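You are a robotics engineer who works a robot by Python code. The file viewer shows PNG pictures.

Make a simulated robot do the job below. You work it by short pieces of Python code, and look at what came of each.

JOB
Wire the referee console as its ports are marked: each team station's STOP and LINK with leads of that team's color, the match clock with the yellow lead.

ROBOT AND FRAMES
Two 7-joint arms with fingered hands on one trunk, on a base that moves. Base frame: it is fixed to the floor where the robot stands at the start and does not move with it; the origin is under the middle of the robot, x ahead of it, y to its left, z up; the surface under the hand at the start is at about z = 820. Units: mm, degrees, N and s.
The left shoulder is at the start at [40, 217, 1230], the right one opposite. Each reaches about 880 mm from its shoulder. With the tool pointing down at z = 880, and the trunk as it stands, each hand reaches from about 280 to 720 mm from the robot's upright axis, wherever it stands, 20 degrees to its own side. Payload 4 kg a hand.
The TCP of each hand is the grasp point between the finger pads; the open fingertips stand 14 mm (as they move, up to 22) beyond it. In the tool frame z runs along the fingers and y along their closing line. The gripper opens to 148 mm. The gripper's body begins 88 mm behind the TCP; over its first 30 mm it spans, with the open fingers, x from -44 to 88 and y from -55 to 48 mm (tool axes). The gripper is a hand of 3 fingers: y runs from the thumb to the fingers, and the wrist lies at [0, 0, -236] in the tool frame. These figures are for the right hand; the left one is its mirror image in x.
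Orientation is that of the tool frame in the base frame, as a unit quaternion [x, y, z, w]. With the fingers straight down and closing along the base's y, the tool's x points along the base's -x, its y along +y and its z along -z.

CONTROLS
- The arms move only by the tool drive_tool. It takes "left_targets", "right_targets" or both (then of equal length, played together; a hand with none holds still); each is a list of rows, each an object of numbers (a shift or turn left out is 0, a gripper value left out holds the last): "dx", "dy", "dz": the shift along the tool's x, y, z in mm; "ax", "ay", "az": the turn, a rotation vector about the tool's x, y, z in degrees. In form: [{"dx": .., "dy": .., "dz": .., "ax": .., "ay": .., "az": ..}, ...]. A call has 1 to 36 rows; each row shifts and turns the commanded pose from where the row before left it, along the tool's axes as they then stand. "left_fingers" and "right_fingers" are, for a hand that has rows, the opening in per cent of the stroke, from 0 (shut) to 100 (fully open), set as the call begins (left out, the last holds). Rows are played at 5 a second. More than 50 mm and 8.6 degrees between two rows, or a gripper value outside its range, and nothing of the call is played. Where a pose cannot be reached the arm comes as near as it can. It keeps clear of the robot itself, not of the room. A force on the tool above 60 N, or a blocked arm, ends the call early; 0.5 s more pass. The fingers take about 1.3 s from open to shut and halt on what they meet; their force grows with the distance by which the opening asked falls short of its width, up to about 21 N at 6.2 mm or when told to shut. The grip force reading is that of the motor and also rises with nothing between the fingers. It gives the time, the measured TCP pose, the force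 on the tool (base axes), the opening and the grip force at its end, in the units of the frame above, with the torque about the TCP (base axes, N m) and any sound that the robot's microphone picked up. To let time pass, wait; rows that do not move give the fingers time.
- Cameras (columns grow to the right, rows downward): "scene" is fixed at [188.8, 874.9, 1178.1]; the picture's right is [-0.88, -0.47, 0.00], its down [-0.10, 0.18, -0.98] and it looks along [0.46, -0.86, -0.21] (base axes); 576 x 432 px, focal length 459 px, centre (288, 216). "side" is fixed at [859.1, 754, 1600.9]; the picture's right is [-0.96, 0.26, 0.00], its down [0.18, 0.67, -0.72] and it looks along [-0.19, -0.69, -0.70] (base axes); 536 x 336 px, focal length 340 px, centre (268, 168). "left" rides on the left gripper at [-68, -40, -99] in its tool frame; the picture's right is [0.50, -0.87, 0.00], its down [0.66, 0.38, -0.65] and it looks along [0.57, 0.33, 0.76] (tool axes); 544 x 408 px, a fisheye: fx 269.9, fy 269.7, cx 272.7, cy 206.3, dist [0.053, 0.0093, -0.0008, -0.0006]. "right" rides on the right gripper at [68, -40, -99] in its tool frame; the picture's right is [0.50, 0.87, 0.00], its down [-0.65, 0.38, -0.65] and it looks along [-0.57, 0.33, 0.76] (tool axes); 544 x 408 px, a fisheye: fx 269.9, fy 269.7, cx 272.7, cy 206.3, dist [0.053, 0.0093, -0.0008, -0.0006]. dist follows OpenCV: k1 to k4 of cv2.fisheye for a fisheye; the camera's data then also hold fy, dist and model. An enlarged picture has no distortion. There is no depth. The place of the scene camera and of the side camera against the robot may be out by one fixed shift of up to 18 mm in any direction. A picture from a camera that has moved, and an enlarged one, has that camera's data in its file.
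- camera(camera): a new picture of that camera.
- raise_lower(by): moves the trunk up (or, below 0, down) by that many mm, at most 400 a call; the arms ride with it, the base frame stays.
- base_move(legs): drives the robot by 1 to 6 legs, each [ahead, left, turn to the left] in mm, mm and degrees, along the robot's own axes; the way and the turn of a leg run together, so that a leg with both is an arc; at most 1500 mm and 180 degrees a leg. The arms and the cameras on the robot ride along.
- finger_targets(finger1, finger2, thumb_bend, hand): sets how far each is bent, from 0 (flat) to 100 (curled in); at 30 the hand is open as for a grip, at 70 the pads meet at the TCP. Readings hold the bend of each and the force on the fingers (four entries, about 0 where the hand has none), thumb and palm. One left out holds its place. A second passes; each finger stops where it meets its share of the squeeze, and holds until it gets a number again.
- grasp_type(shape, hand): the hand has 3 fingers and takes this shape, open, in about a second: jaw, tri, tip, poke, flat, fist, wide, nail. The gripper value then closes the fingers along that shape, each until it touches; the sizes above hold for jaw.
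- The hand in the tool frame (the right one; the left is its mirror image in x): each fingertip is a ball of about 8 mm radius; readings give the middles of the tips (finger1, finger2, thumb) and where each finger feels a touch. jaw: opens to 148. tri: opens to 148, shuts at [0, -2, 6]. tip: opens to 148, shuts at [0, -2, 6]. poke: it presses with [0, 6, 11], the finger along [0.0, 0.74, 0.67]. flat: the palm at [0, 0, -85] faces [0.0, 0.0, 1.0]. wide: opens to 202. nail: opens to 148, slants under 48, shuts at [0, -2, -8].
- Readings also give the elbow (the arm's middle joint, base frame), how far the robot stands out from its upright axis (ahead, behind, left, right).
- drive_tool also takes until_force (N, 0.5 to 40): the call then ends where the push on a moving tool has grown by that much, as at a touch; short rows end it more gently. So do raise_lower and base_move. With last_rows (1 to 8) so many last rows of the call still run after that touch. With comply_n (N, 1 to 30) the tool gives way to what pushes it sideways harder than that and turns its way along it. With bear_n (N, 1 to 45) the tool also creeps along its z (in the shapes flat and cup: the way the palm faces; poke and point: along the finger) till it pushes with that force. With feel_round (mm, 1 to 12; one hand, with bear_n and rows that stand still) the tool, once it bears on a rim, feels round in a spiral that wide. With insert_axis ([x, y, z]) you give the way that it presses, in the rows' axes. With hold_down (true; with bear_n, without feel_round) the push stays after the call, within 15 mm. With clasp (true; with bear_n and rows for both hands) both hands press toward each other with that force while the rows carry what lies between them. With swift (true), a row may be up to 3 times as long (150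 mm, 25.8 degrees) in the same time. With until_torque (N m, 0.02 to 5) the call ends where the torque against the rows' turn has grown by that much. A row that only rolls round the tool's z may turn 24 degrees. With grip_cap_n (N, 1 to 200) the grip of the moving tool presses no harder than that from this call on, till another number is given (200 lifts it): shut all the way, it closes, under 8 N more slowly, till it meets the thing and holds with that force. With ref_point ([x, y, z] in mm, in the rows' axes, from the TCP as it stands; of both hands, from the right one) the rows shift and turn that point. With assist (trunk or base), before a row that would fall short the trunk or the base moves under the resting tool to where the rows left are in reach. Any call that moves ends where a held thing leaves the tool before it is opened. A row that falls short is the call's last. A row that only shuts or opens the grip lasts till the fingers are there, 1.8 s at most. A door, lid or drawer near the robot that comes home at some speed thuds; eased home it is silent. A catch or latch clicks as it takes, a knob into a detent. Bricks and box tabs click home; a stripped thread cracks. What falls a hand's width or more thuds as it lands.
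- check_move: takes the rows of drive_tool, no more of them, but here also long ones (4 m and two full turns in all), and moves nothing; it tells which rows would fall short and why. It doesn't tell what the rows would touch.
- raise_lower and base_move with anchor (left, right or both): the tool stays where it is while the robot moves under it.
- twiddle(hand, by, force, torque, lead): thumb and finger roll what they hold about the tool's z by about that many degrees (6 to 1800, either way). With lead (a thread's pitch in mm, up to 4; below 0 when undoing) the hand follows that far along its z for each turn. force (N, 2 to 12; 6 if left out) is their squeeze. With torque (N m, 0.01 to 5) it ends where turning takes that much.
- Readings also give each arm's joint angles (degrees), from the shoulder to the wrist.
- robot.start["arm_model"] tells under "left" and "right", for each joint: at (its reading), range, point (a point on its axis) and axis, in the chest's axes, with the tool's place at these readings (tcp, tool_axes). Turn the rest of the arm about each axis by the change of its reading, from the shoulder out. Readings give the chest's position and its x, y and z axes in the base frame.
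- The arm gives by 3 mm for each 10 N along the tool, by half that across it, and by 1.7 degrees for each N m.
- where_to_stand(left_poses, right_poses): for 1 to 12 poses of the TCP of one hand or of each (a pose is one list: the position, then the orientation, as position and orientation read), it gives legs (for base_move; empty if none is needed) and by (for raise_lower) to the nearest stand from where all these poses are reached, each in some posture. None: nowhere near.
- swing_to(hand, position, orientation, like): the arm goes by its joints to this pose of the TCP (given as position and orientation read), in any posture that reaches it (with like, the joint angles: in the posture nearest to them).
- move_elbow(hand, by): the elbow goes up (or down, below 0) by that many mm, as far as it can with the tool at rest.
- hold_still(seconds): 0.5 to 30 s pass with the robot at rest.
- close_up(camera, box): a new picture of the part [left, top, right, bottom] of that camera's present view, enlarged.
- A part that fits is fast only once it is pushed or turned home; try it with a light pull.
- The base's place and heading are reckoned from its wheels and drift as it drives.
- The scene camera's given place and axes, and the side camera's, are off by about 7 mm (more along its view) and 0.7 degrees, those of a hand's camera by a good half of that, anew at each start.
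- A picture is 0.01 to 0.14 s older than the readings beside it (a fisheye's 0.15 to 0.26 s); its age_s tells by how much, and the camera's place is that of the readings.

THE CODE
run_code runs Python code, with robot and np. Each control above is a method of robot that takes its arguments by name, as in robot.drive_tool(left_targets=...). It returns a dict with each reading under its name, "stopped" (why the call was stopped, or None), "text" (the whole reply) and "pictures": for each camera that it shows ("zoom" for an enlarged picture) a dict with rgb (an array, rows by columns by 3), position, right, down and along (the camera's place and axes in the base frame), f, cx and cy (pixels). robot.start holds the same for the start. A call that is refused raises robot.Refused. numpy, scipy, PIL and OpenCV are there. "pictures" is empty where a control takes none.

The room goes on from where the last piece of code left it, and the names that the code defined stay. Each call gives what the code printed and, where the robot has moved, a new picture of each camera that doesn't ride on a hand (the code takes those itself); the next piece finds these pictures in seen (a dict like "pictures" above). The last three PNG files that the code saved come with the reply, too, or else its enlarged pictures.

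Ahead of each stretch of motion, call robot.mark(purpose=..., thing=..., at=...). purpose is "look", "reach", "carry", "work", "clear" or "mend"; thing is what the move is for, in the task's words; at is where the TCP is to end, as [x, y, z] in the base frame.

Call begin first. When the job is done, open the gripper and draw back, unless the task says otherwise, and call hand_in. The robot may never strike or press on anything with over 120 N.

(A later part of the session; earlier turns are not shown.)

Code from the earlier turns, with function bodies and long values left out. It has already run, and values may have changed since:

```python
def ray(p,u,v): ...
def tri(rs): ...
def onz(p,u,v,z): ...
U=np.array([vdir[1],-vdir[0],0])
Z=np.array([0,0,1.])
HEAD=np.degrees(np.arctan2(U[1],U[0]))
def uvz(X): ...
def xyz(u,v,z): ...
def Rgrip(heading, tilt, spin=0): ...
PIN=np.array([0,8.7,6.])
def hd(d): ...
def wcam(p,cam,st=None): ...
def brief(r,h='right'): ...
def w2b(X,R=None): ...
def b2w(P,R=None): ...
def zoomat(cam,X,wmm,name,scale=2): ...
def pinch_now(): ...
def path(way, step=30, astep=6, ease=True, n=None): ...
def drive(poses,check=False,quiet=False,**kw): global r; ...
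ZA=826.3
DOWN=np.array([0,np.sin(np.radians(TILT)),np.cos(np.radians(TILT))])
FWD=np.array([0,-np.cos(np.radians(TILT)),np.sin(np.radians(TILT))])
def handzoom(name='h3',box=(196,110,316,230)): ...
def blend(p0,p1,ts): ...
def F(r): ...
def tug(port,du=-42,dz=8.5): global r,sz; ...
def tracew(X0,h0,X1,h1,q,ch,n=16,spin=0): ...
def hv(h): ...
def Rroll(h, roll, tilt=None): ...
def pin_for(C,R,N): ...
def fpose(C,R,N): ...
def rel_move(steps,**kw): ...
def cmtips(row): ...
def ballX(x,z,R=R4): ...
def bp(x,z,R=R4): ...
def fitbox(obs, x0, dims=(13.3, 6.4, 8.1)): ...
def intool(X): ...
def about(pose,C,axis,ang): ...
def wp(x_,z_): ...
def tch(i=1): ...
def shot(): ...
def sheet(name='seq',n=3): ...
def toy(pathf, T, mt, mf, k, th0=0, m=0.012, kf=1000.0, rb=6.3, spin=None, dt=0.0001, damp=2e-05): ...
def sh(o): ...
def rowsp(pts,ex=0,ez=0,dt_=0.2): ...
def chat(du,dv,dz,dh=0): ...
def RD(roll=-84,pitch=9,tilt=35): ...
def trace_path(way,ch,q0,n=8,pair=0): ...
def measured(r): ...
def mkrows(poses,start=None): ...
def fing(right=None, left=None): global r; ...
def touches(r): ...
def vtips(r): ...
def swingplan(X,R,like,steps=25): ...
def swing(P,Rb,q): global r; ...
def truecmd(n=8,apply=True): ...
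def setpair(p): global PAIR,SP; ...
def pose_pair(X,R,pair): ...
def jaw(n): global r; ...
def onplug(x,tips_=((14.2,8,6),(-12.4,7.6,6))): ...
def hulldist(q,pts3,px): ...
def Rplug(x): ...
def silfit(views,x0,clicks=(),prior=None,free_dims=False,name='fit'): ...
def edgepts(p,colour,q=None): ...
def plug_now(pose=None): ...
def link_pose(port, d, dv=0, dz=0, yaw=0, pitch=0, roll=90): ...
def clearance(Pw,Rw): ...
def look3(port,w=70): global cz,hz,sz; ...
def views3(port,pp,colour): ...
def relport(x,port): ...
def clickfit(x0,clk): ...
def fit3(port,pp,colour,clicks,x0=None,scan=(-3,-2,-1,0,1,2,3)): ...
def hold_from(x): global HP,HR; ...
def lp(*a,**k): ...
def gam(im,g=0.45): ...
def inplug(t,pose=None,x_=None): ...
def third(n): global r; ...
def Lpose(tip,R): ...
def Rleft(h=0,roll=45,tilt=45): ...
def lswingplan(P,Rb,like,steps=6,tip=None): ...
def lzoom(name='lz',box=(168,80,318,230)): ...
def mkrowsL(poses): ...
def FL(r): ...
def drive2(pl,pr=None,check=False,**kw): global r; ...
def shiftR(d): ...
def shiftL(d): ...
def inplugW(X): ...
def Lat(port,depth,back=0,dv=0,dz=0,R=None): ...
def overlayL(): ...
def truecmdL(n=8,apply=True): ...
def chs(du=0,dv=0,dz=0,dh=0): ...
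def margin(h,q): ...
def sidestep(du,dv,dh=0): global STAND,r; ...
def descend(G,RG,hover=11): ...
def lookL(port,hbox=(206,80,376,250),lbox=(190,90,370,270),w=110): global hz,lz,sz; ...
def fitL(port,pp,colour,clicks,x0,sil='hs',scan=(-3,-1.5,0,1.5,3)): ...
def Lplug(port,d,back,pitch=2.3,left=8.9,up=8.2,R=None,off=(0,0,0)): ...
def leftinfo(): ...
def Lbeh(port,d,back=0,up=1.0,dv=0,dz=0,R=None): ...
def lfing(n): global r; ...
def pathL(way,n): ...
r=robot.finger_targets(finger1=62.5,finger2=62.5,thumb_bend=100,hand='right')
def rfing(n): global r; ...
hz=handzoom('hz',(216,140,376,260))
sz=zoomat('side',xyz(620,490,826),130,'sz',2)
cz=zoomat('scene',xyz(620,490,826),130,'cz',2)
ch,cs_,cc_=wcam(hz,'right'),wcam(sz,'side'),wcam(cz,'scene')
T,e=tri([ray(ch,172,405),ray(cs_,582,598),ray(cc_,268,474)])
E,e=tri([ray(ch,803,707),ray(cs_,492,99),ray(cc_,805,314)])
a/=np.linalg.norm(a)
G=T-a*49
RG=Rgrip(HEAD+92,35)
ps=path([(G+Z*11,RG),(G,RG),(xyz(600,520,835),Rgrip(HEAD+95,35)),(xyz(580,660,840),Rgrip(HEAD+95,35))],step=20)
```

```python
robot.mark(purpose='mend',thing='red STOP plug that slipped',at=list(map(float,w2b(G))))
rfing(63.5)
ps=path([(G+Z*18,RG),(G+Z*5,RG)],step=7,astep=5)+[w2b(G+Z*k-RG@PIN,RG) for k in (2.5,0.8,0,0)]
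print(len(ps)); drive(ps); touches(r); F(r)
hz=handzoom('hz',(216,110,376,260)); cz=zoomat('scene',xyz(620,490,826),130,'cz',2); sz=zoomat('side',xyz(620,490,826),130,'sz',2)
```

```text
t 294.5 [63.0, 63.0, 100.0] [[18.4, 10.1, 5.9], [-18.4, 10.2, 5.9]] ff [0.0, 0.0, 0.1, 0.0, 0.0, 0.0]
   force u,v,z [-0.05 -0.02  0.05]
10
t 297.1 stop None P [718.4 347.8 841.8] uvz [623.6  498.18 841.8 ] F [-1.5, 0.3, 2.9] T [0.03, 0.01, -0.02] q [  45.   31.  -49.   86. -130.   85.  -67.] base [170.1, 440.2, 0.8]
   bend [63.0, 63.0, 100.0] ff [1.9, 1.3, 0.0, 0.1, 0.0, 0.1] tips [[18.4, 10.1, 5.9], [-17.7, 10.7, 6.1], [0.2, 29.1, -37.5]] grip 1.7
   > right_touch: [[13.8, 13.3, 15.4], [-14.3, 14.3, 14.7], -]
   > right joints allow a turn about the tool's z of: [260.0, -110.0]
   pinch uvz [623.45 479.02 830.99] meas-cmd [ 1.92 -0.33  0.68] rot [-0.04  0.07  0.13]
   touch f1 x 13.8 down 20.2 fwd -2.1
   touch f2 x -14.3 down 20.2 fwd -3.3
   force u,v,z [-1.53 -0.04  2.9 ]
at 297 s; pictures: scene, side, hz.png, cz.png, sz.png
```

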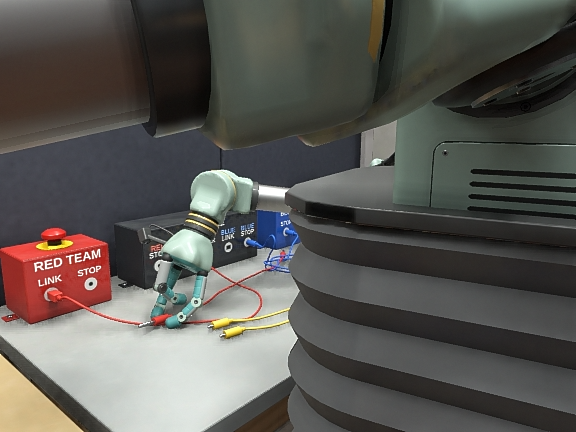

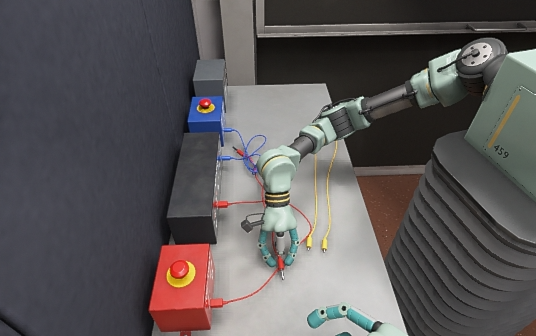

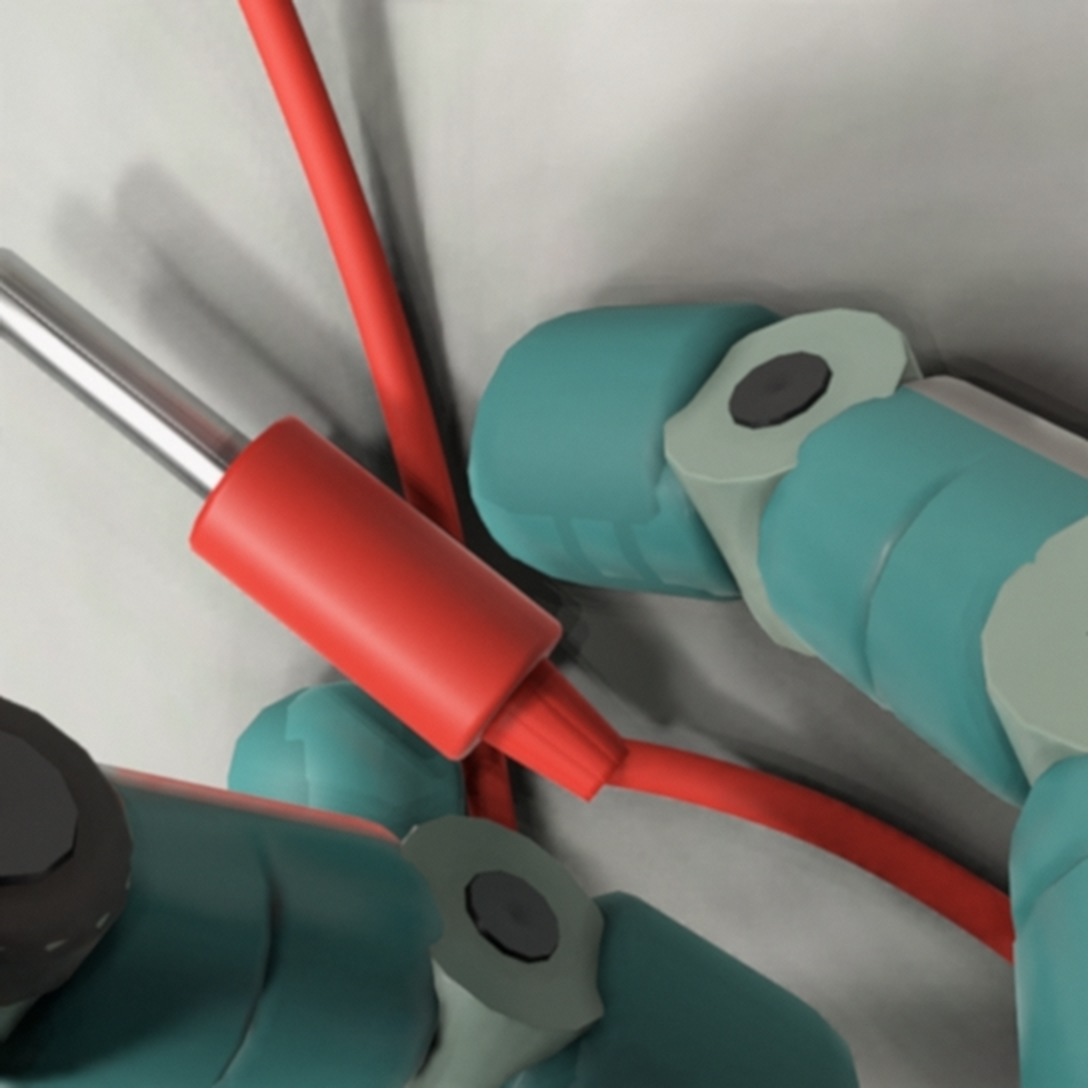

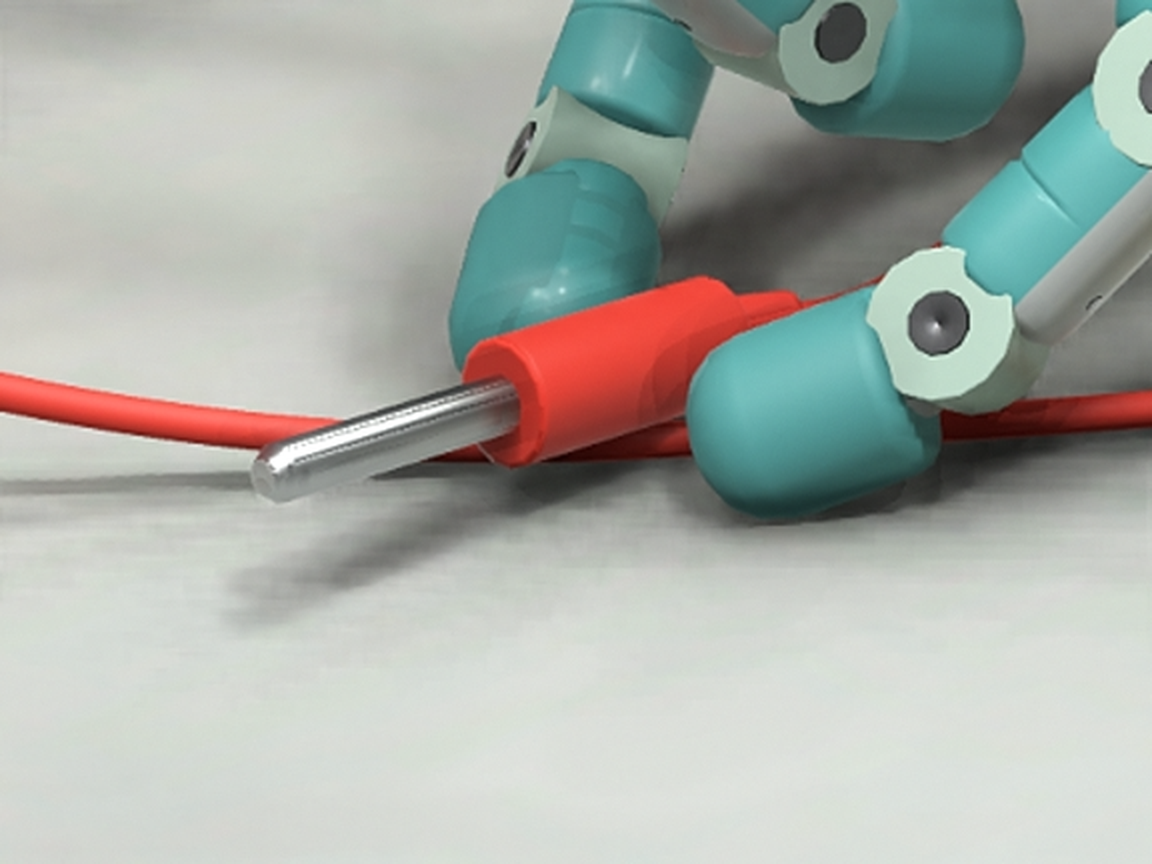

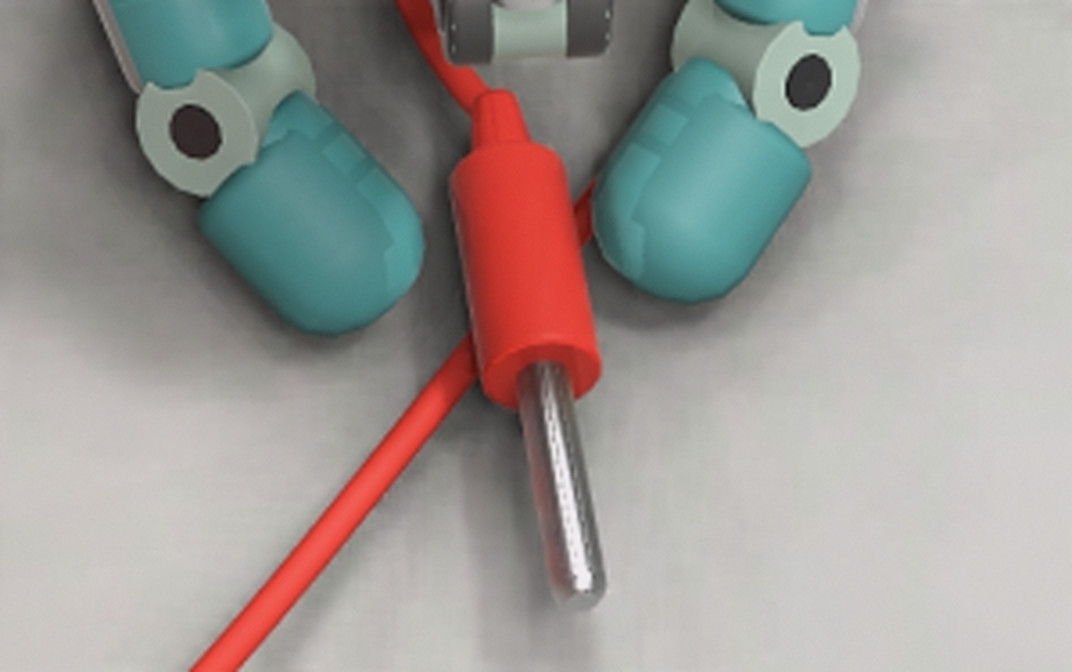

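```python
rfing(73); hz=handzoom('hz',(196,110,356,260))
```

```text
t 298.5 [66.0, 65.0, 100.0] [[13.3, 7.0, 7.7], [-12.7, 7.7, 7.1]] ff [2.8, 3.9, 0.0, 0.1, 0.0, 0.1]
   touch f1 x 6.9 down 10.6 fwd -0.8
   touch f2 x -7.8 down 12.9 fwd -1.1
   force u,v,z [ 0.04 -0.5   1.69]
at 299 s; pictures: scene, side, hz.png
```

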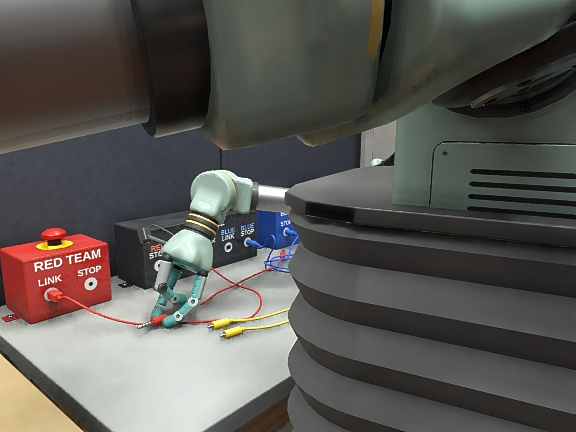

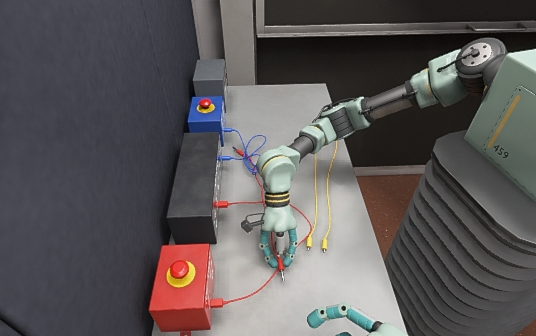

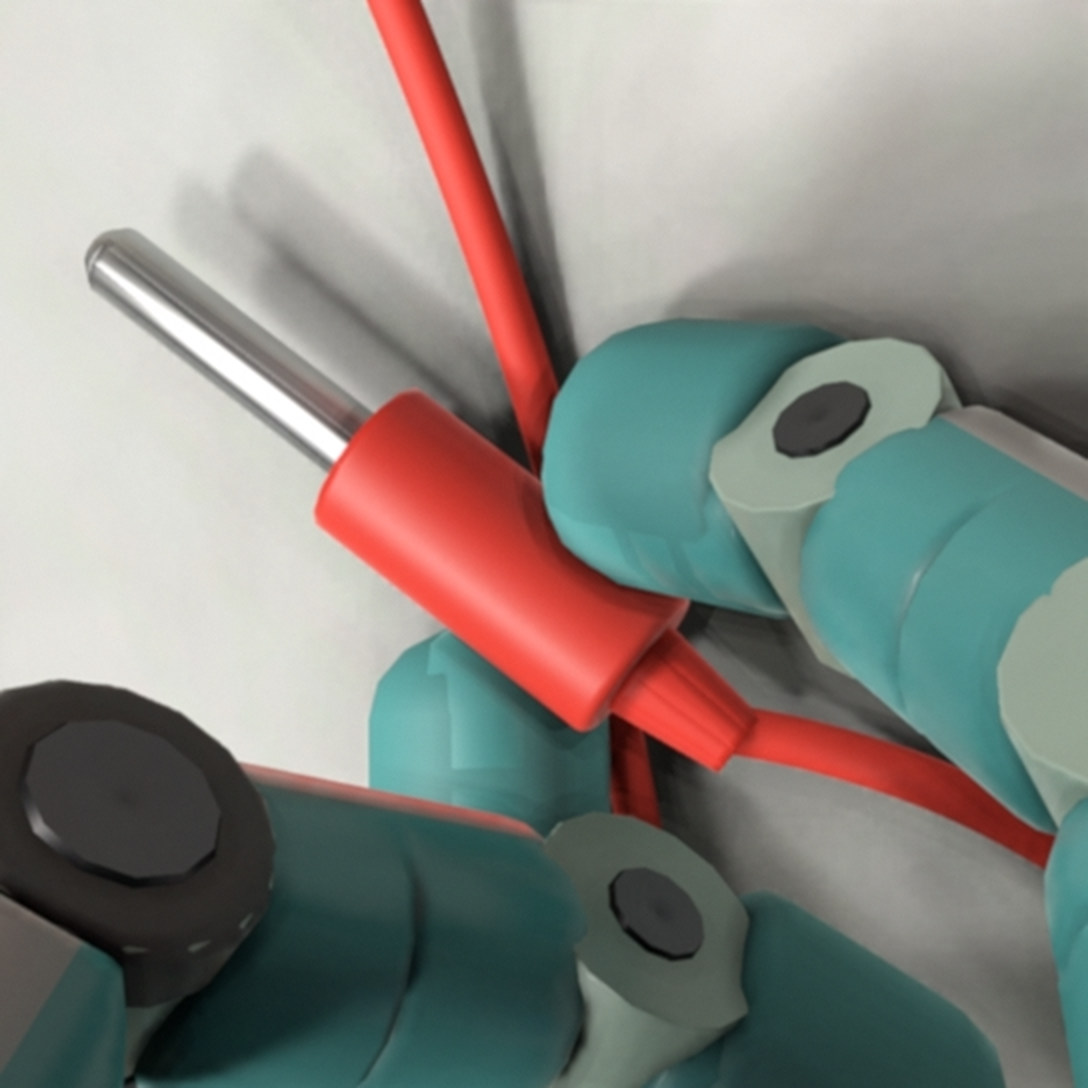

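```python
RG=Rgrip(HEAD+90,35); G=xyz(662,466,830.8)
robot.mark(purpose='mend',thing='red STOP plug: grip behind its shoulder',at=list(map(float,w2b(G))))
X,_=pinch_now()
ps=path([(X+Z*9+U*3,RG),(xyz(655,468,840),RG),(G,RG)],step=10)+[w2b(G-RG@PIN,RG)]
print(len(ps)); drive(ps); touches(r); F(r)
rfing(64)
hz=handzoom('hz',(196,110,356,260)); cz=zoomat('scene',xyz(660,475,826),130,'cz',2); sz=zoomat('side',xyz(660,475,826),130,'sz',2)
```

```text
8
t 301.3 stop None P [754.6 325.2 839.9] uvz [663.91 484.15 839.9 ] F [-0.2, 1.0, 0.5] T [-0.01, 0.04, 0.0] q [  48.   30.  -49.   77. -127.   84.  -72.] base [170.1, 440.2, 0.8]
   bend [66.0, 65.0, 100.0] ff [2.2, 2.9, 0.0, 0.0, 0.0, 0.0] tips [[13.5, 6.4, 8.3], [-13.7, 7.7, 8.0], [0.2, 29.1, -37.5]] grip 2.7
   > right_touch: [[6.1, 7.1, 6.5], [-8.5, 8.0, 9.6], -]
   > right joints allow a turn about the tool's z of: [260.0, -100.0]
   pinch uvz [663.86 465.31 830.12] meas-cmd [ 1.63 -1.11 -0.67] rot [ 0.15 -0.15  0.06]
   touch f1 x 6.1 down 9.4 fwd -2.1
   touch f2 x -8.5 down 12.5 fwd -1.0
   force u,v,z [-0.42  0.93  0.5 ]
   t 302.7 [66.0, 64.0, 100.0] [[12.0, 7.3, 8.5], [-15.4, 6.7, 8.4]] ff [2.2, 1.0, 0.0, 0.1, 0.0, 0.0]
   touch f1 x 6.7 down 16.9 fwd 0.5
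   touch f2 x -9.0 down 13.0 fwd -1.4
   force u,v,z [ 0.25 -0.02  1.03]
at 303 s; pictures: scene, side, hz.png, cz.png, sz.png
```

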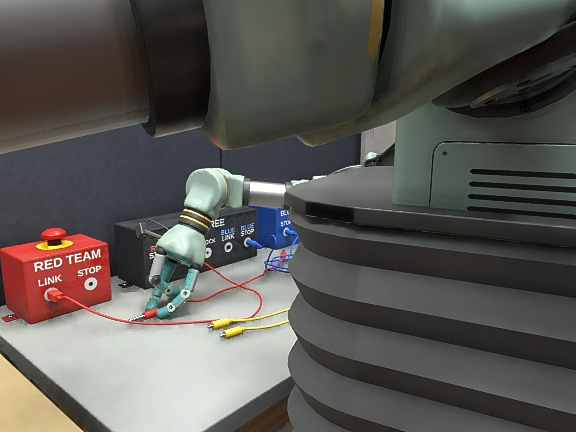

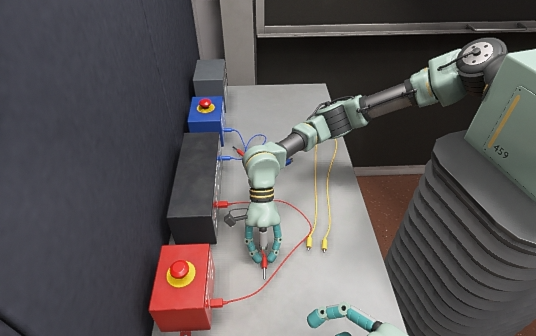

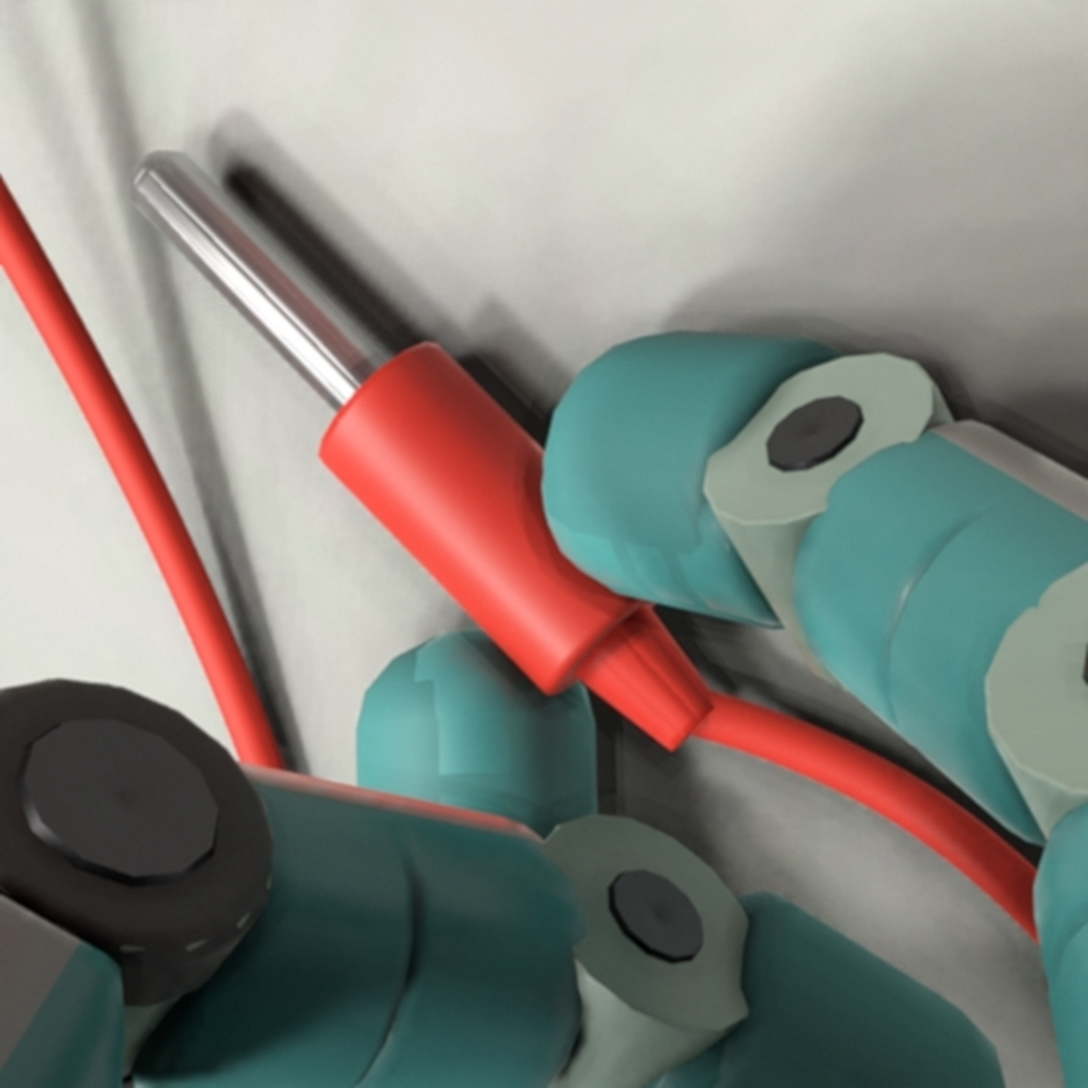

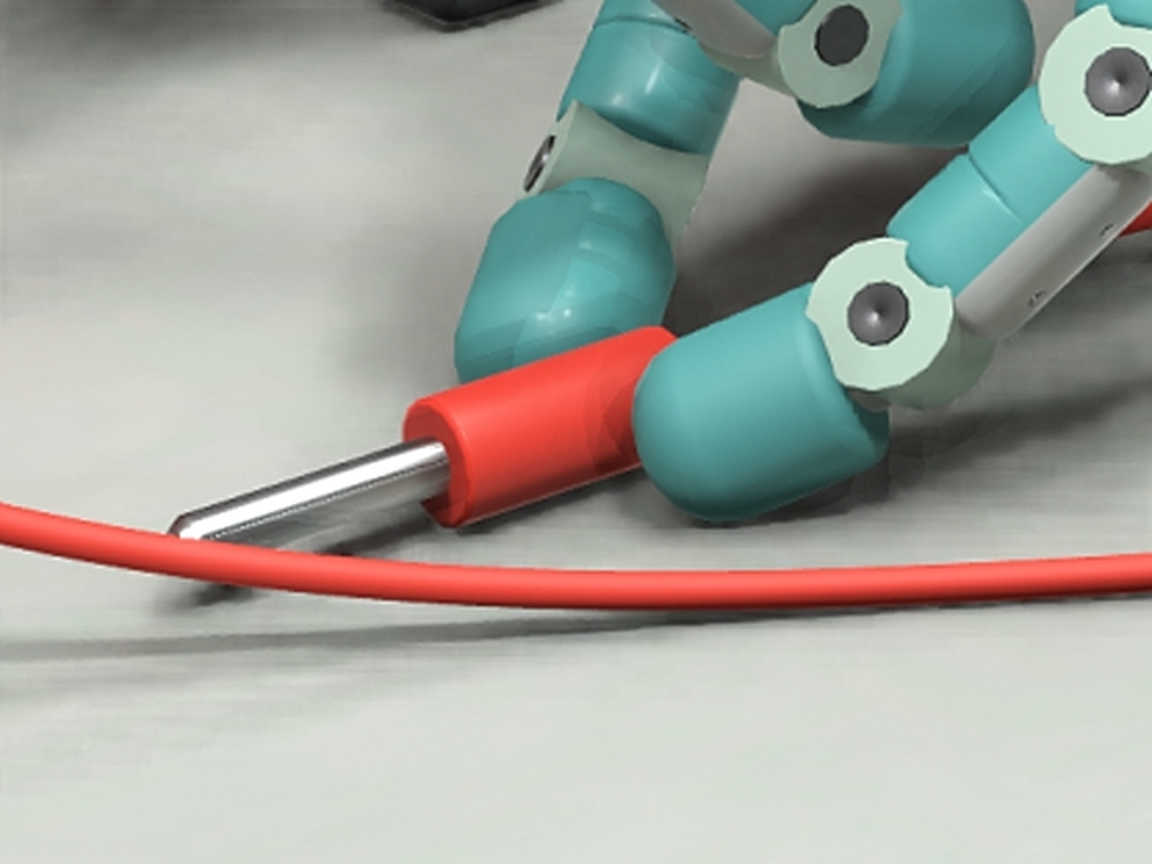

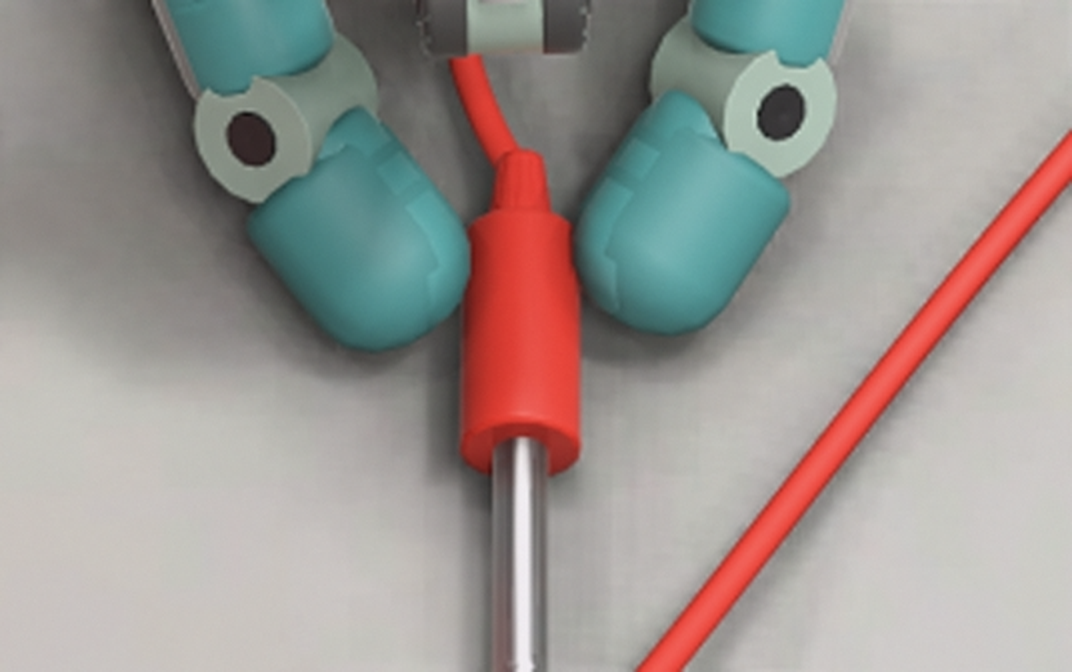

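```python
ch,cs_,cc_=wcam(hz,'right'),wcam(sz,'side'),wcam(cz,'scene')
T,e=tri([ray(ch,146,166),ray(cs_,521,670),ray(cc_,178,538)]); print('tip',uvz(T),e)
E,e=tri([ray(ch,693,728),ray(cs_,521,160)]); print('rear',uvz(E),e)
a=(T-E); print(np.linalg.norm(a)); a/=np.linalg.norm(a); print('heading',hd(a)-HEAD,'pitch',np.degrees(np.arcsin(a[2])))
Xm=b2w(*measured(r)); Xm=Xm[0]+Xm[1]@PIN; Xc,_=pinch_now(); print('meas',uvz(Xm),'cmd',uvz(Xc),'behind tip',(T-Xm)@a)
```

```text
tip [664.72 518.73 827.63] [1.6317527732319812, 1.440602543719219, 0.2783044263071186]
rear [661.38 452.57 826.59] [0.654380572516931, 0.654380572517122]
66.25415972537053
heading 87.10885491774638 pitch 0.8957127024364387
meas [663.82 465.02 830.28] cmd [662.  466.  830.8] behind tip 53.64194851608518
at 303 s; pictures: none, as the robot has not moved
```

```python
rfing(63)
G=xyz(660.6,450.8,831.0)
ps=[w2b(x-RG@PIN,RG) for x in (xyz(661.6,463,832.3),xyz(661,456,832.3),G+Z*0.6,G,G)]
drive(ps); touches(r); F(r)
hz=handzoom('hz',(196,110,356,260)); sz=zoomat('side',xyz(660,475,826),130,'sz',2)
```

```text
t 304.3 [63.0, 66.0, 100.0] [[16.9, 7.0, 7.8], [-10.8, 7.3, 8.0]] ff [0.7, 1.4, 0.0, 0.0, 0.0, 0.0]
   touch f1 x 13.0 down 17.9 fwd 0.4
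   touch f2 x -7.0 down 17.7 fwd -0.2
   force u,v,z [-0.07 -0.48  2.57]
t 305.3 stop stopped in row 2 (right hand): the held thing left the tool; the commanded pose is now the measured one P [754.6 324.6 841.4] uvz [664.04 483.57 841.4 ] F [0.0, 0.0, 1.1] T [-0.02, 0.02, -0.01] q [  48.   30.  -49.   77. -127.   84.  -72.] base [170.1, 440.2, 0.8]
   bend [67.0, 63.0, 100.0] ff [1.2, 0.0, 0.0, 0.0, 0.0, 0.0] tips [[8.7, 9.5, 8.0], [-17.5, 8.0, 7.6], [0.2, 29.1, -37.5]] grip 0.0
   > right_touch: [[6.1, 13.8, 16.5], -, -]
   > right joints allow a turn about the tool's z of: [260.0, -100.0]
   > stopped in row 2 (right hand): the held thing left the tool; the commanded pose is now the measured one
   pinch uvz [662.57 464.86 831.29] meas-cmd [ 5.02 13.26  0.3 ] rot [ 0.08 -0.08  0.06]
   touch f1 x 6.1 down 21.4 fwd -1.8
   force u,v,z [0.  0.  1.1]
at 306 s; pictures: scene, side, hz.png, sz.png
```

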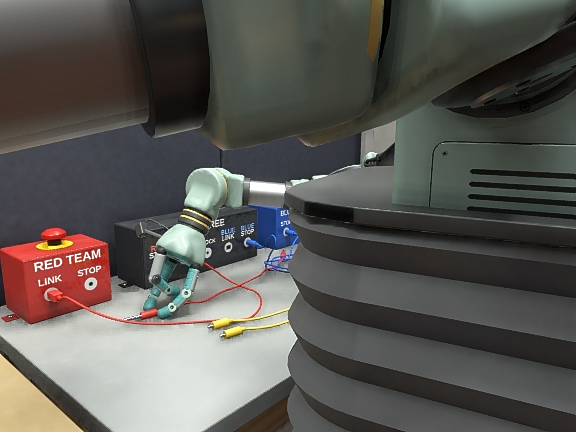

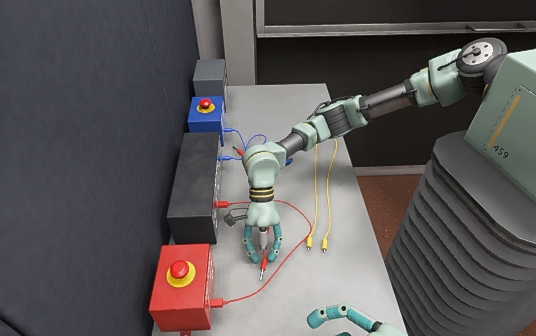

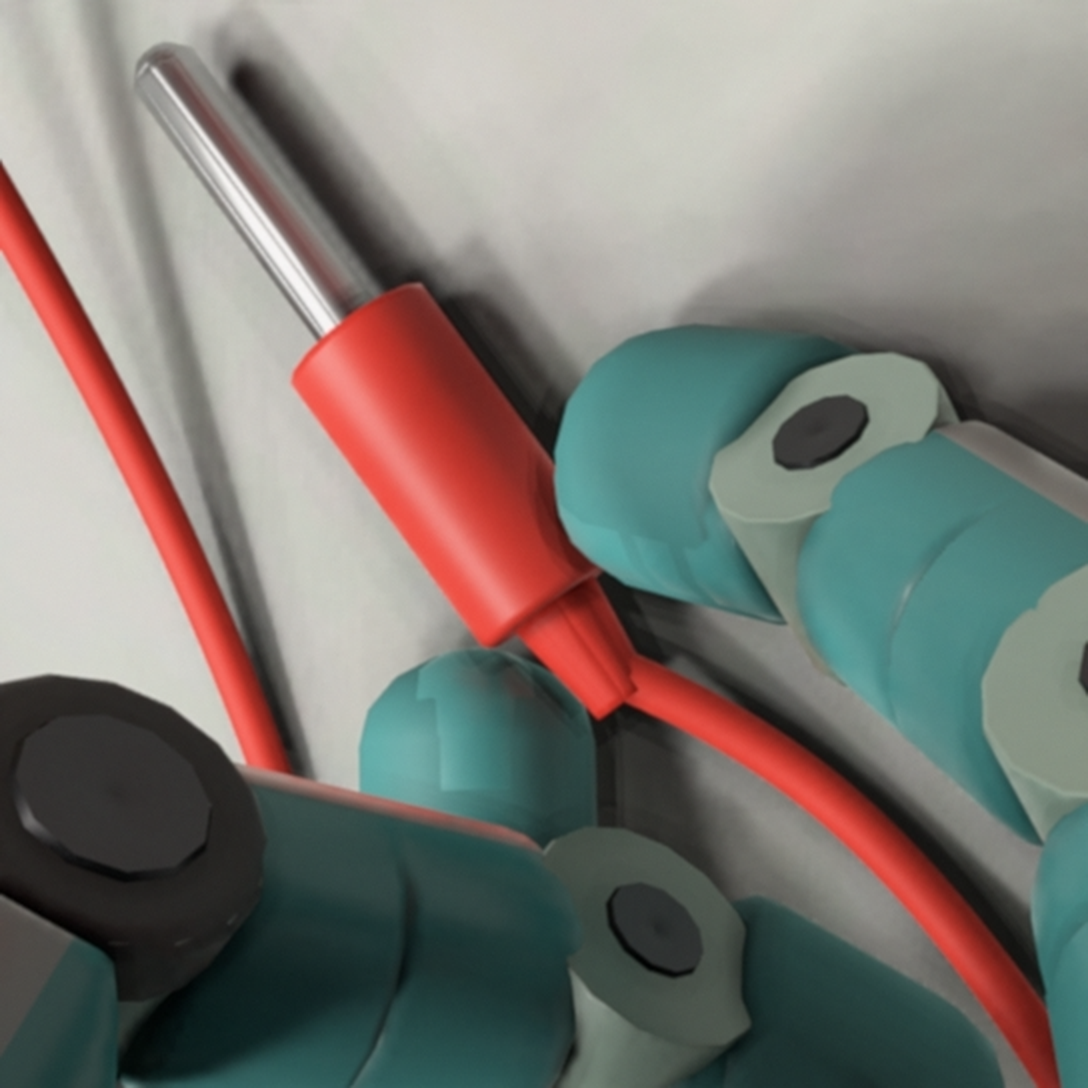

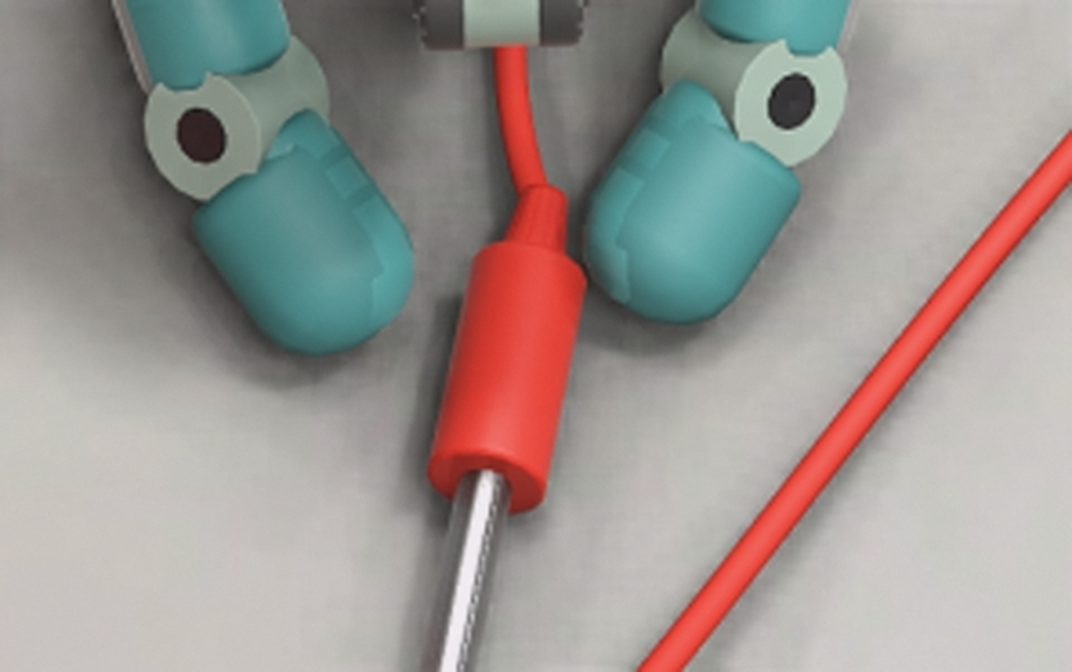

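```python
truecmd()
ch,cs_=wcam(hz,'right'),wcam(sz,'side')
E,e=tri([ray(ch,616,702),ray(cs_,543,194)]); print('rear',uvz(E),e)
T=onz(ch,156,58,E[2]); print(uvz(T)); a=(T-E); print(np.linalg.norm(a)); a/=np.linalg.norm(a); print('heading',hd(a)-HEAD)
print('front face',uvz(onz(cs_,484,478,E[2])))
Xm=b2w(*measured(r)); Xm=Xm[0]+Xm[1]@PIN; Xc,_=pinch_now(); print('meas',uvz(Xm),'cmd',uvz(Xc),'behind relief end',(E-Xm)@a)
```

```text
true cmd - CMD [3.62 1.16 1.19] sd 0.24
rear [658.7  458.95 829.95] [0.21606934680277223, 0.2160693468029949]
[673.78 521.94 829.95]
64.77011639167526
heading 76.54155000892479
front face [666.83 495.21 829.95]
meas [662.66 465.03 831.16] cmd [666.19 466.03 832.48] behind relief end -6.832635199642475
at 306 s; pictures: scene, side
```

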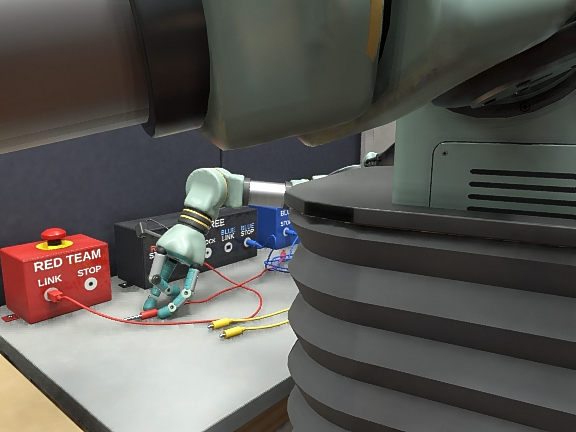

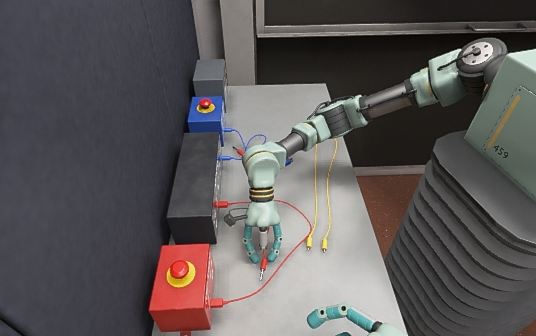

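```python
rr=robot.camera(camera='right'); print([k for k in rr.keys()][:40])
if 'right_fingertips' in rr: r=rr
else: r=robot.hold_still(seconds=0.5)
brief(r); truecmd()
hz=handzoom('hz',(196,110,356,260)); sz=zoomat('side',xyz(660,485,826),130,'sz',2)
```

```text
['stopped', 'text', 'taken', 'pictures']
t 306.0 stop None P [755.  324.1 841. ] uvz [664.54 483.17 841.  ] F [-0.4, 0.4, 0.9] T [-0.01, 0.02, 0.0] q [  48.   30.  -49.   77. -127.   84.  -72.] base [170.1, 440.2, 0.8]
   bend [63.0, 63.0, 100.0] ff [0.3, 0.0, 0.0, 0.0, 0.1, 0.0] tips [[15.9, 8.0, 7.9], [-16.7, 7.9, 7.8], [0.2, 29.1, -37.5]] grip 0.1
   > right_touch: [[13.8, 11.6, 17.9], -, -]
   true cmd - CMD [-3.36 -1.17 -0.91] sd 0.27
at 306 s; pictures: scene, side, hz.png, sz.png
```

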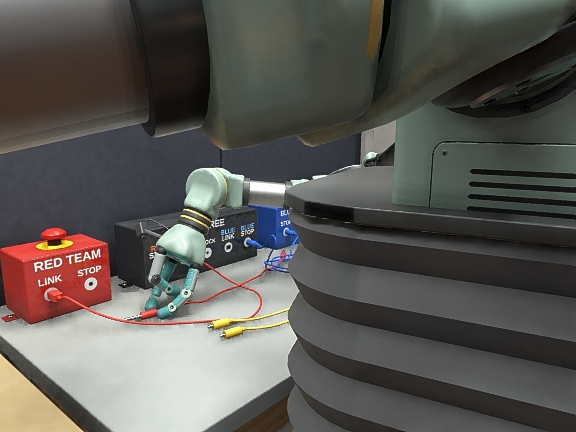

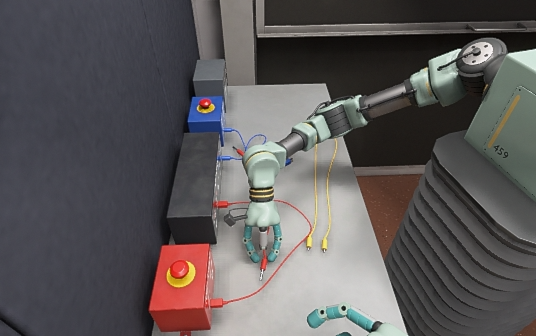

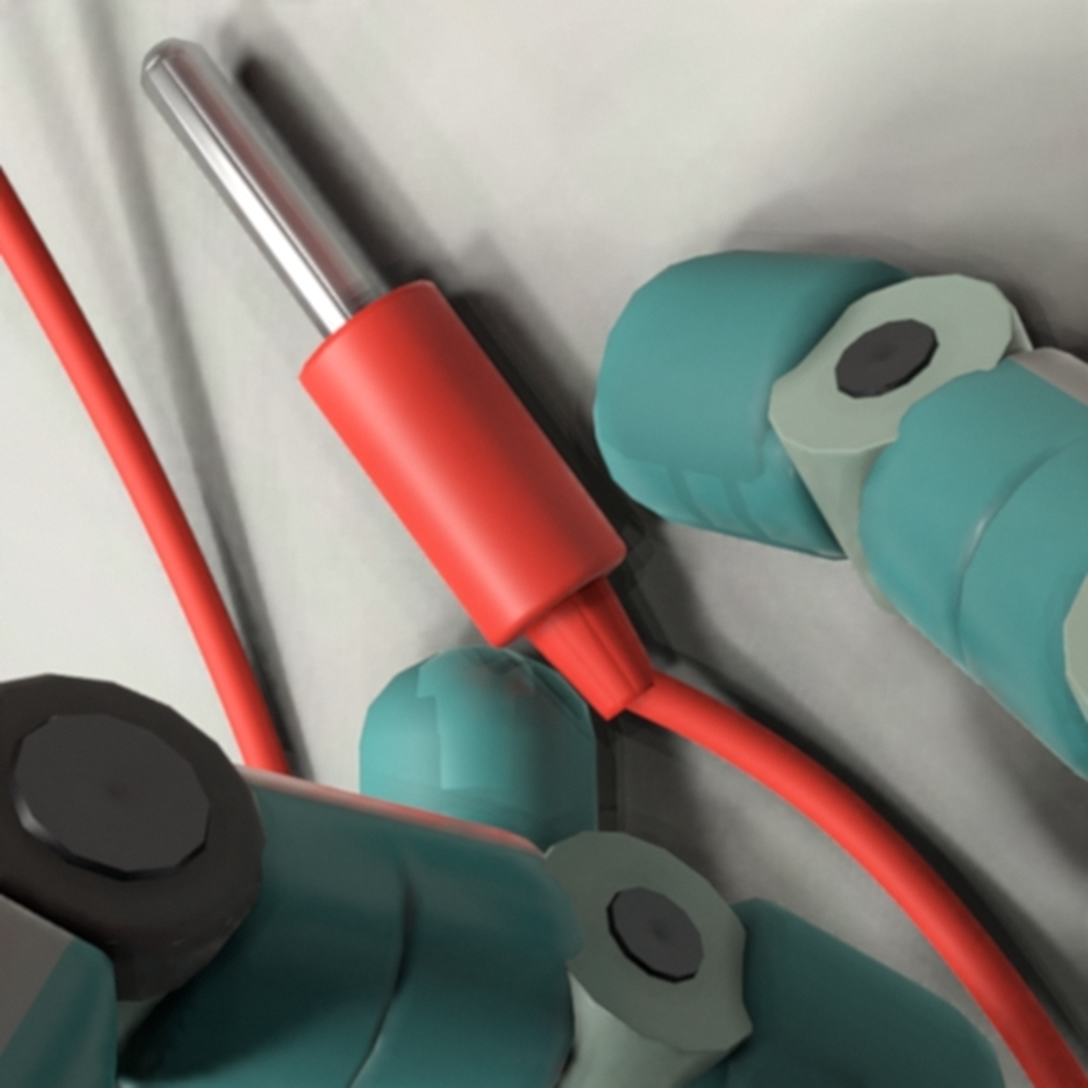

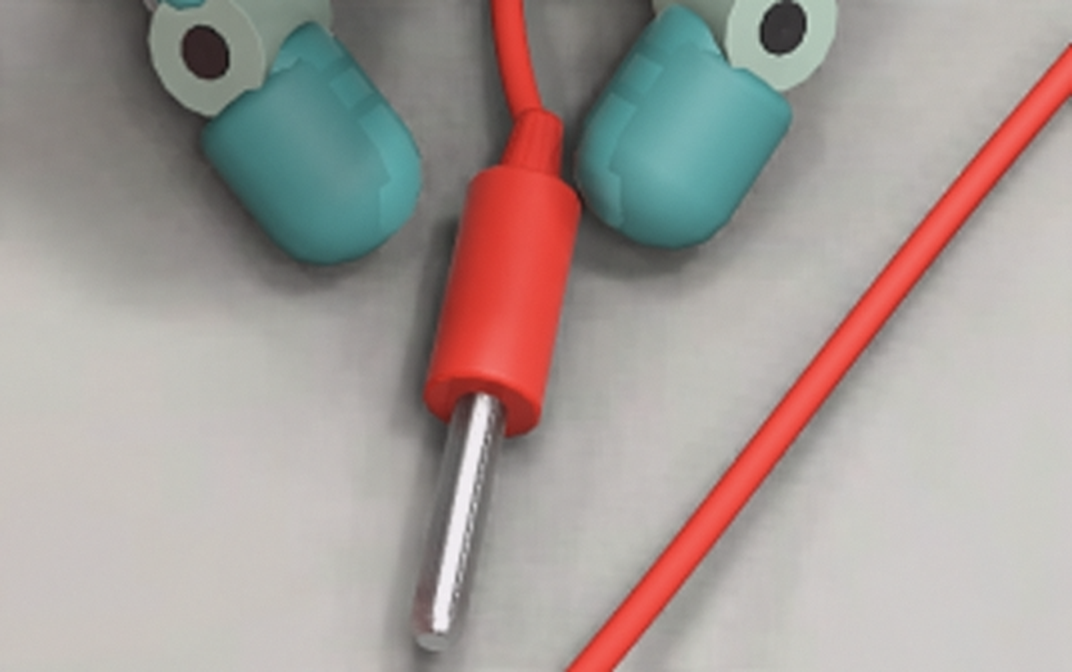

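```python
ch,cs_=wcam(hz,'right'),wcam(sz,'side')
E,e=tri([ray(ch,630,700),ray(cs_,539,118)]); print('rear',uvz(E),e)
T,e=tri([ray(ch,163,52),ray(cs_,432,640)]); print('tip',uvz(T),e); a=T-E; a[2]=0; a/=np.linalg.norm(a); print(hd(a)-HEAD)
RG=Rgrip(HEAD+80,35); G=E-a*1.0; G[2]=831.3; print(uvz(G))
X,R0=pinch_now()
ps=path([((X+G)/2+Z*1.2,Rgrip(HEAD+85,35)),(G,RG)],n=4,ease=False); ps+=[ps[-1]]
drive(ps); touches(r); F(r)
hz=handzoom('hz',(196,110,356,260)); sz=zoomat('side',xyz(660,485,826),130,'sz',2)
```

```text
rear [658.9  458.35 828.82] [0.4119466622604682, 0.4119466622604613]
tip [673.46 523.35 827.7 ] [0.043749294456115674, 0.04374929445607749]
77.3753128134154
[658.68 457.37 831.3 ]
t 307.7 stop None P [750.2 318.5 842.3] uvz [661.1  476.65 842.3 ] F [0.1, -0.3, -0.2] T [0.0, 0.0, -0.02] q [  44.   32.  -46.   85. -133.   81.  -57.] base [170.1, 440.2, 0.8]
   bend [63.0, 63.0, 100.0] ff [0.0, 0.0, 0.1, 0.1, 0.1, 0.1] tips [[16.7, 9.8, 6.4], [-16.7, 10.1, 5.5], [0.2, 29.1, -37.5]] grip 0.0
   > right joints allow a turn about the tool's z of: [250.0, -130.0]
   pinch uvz [658.86 456.7  830.53] meas-cmd [-0.01 -0.71 -0.77] rot [ 0.07 -0.18  0.06]
   force u,v,z [ 0.16 -0.27 -0.2 ]
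at 308 s; pictures: scene, side, hz.png, sz.png
```

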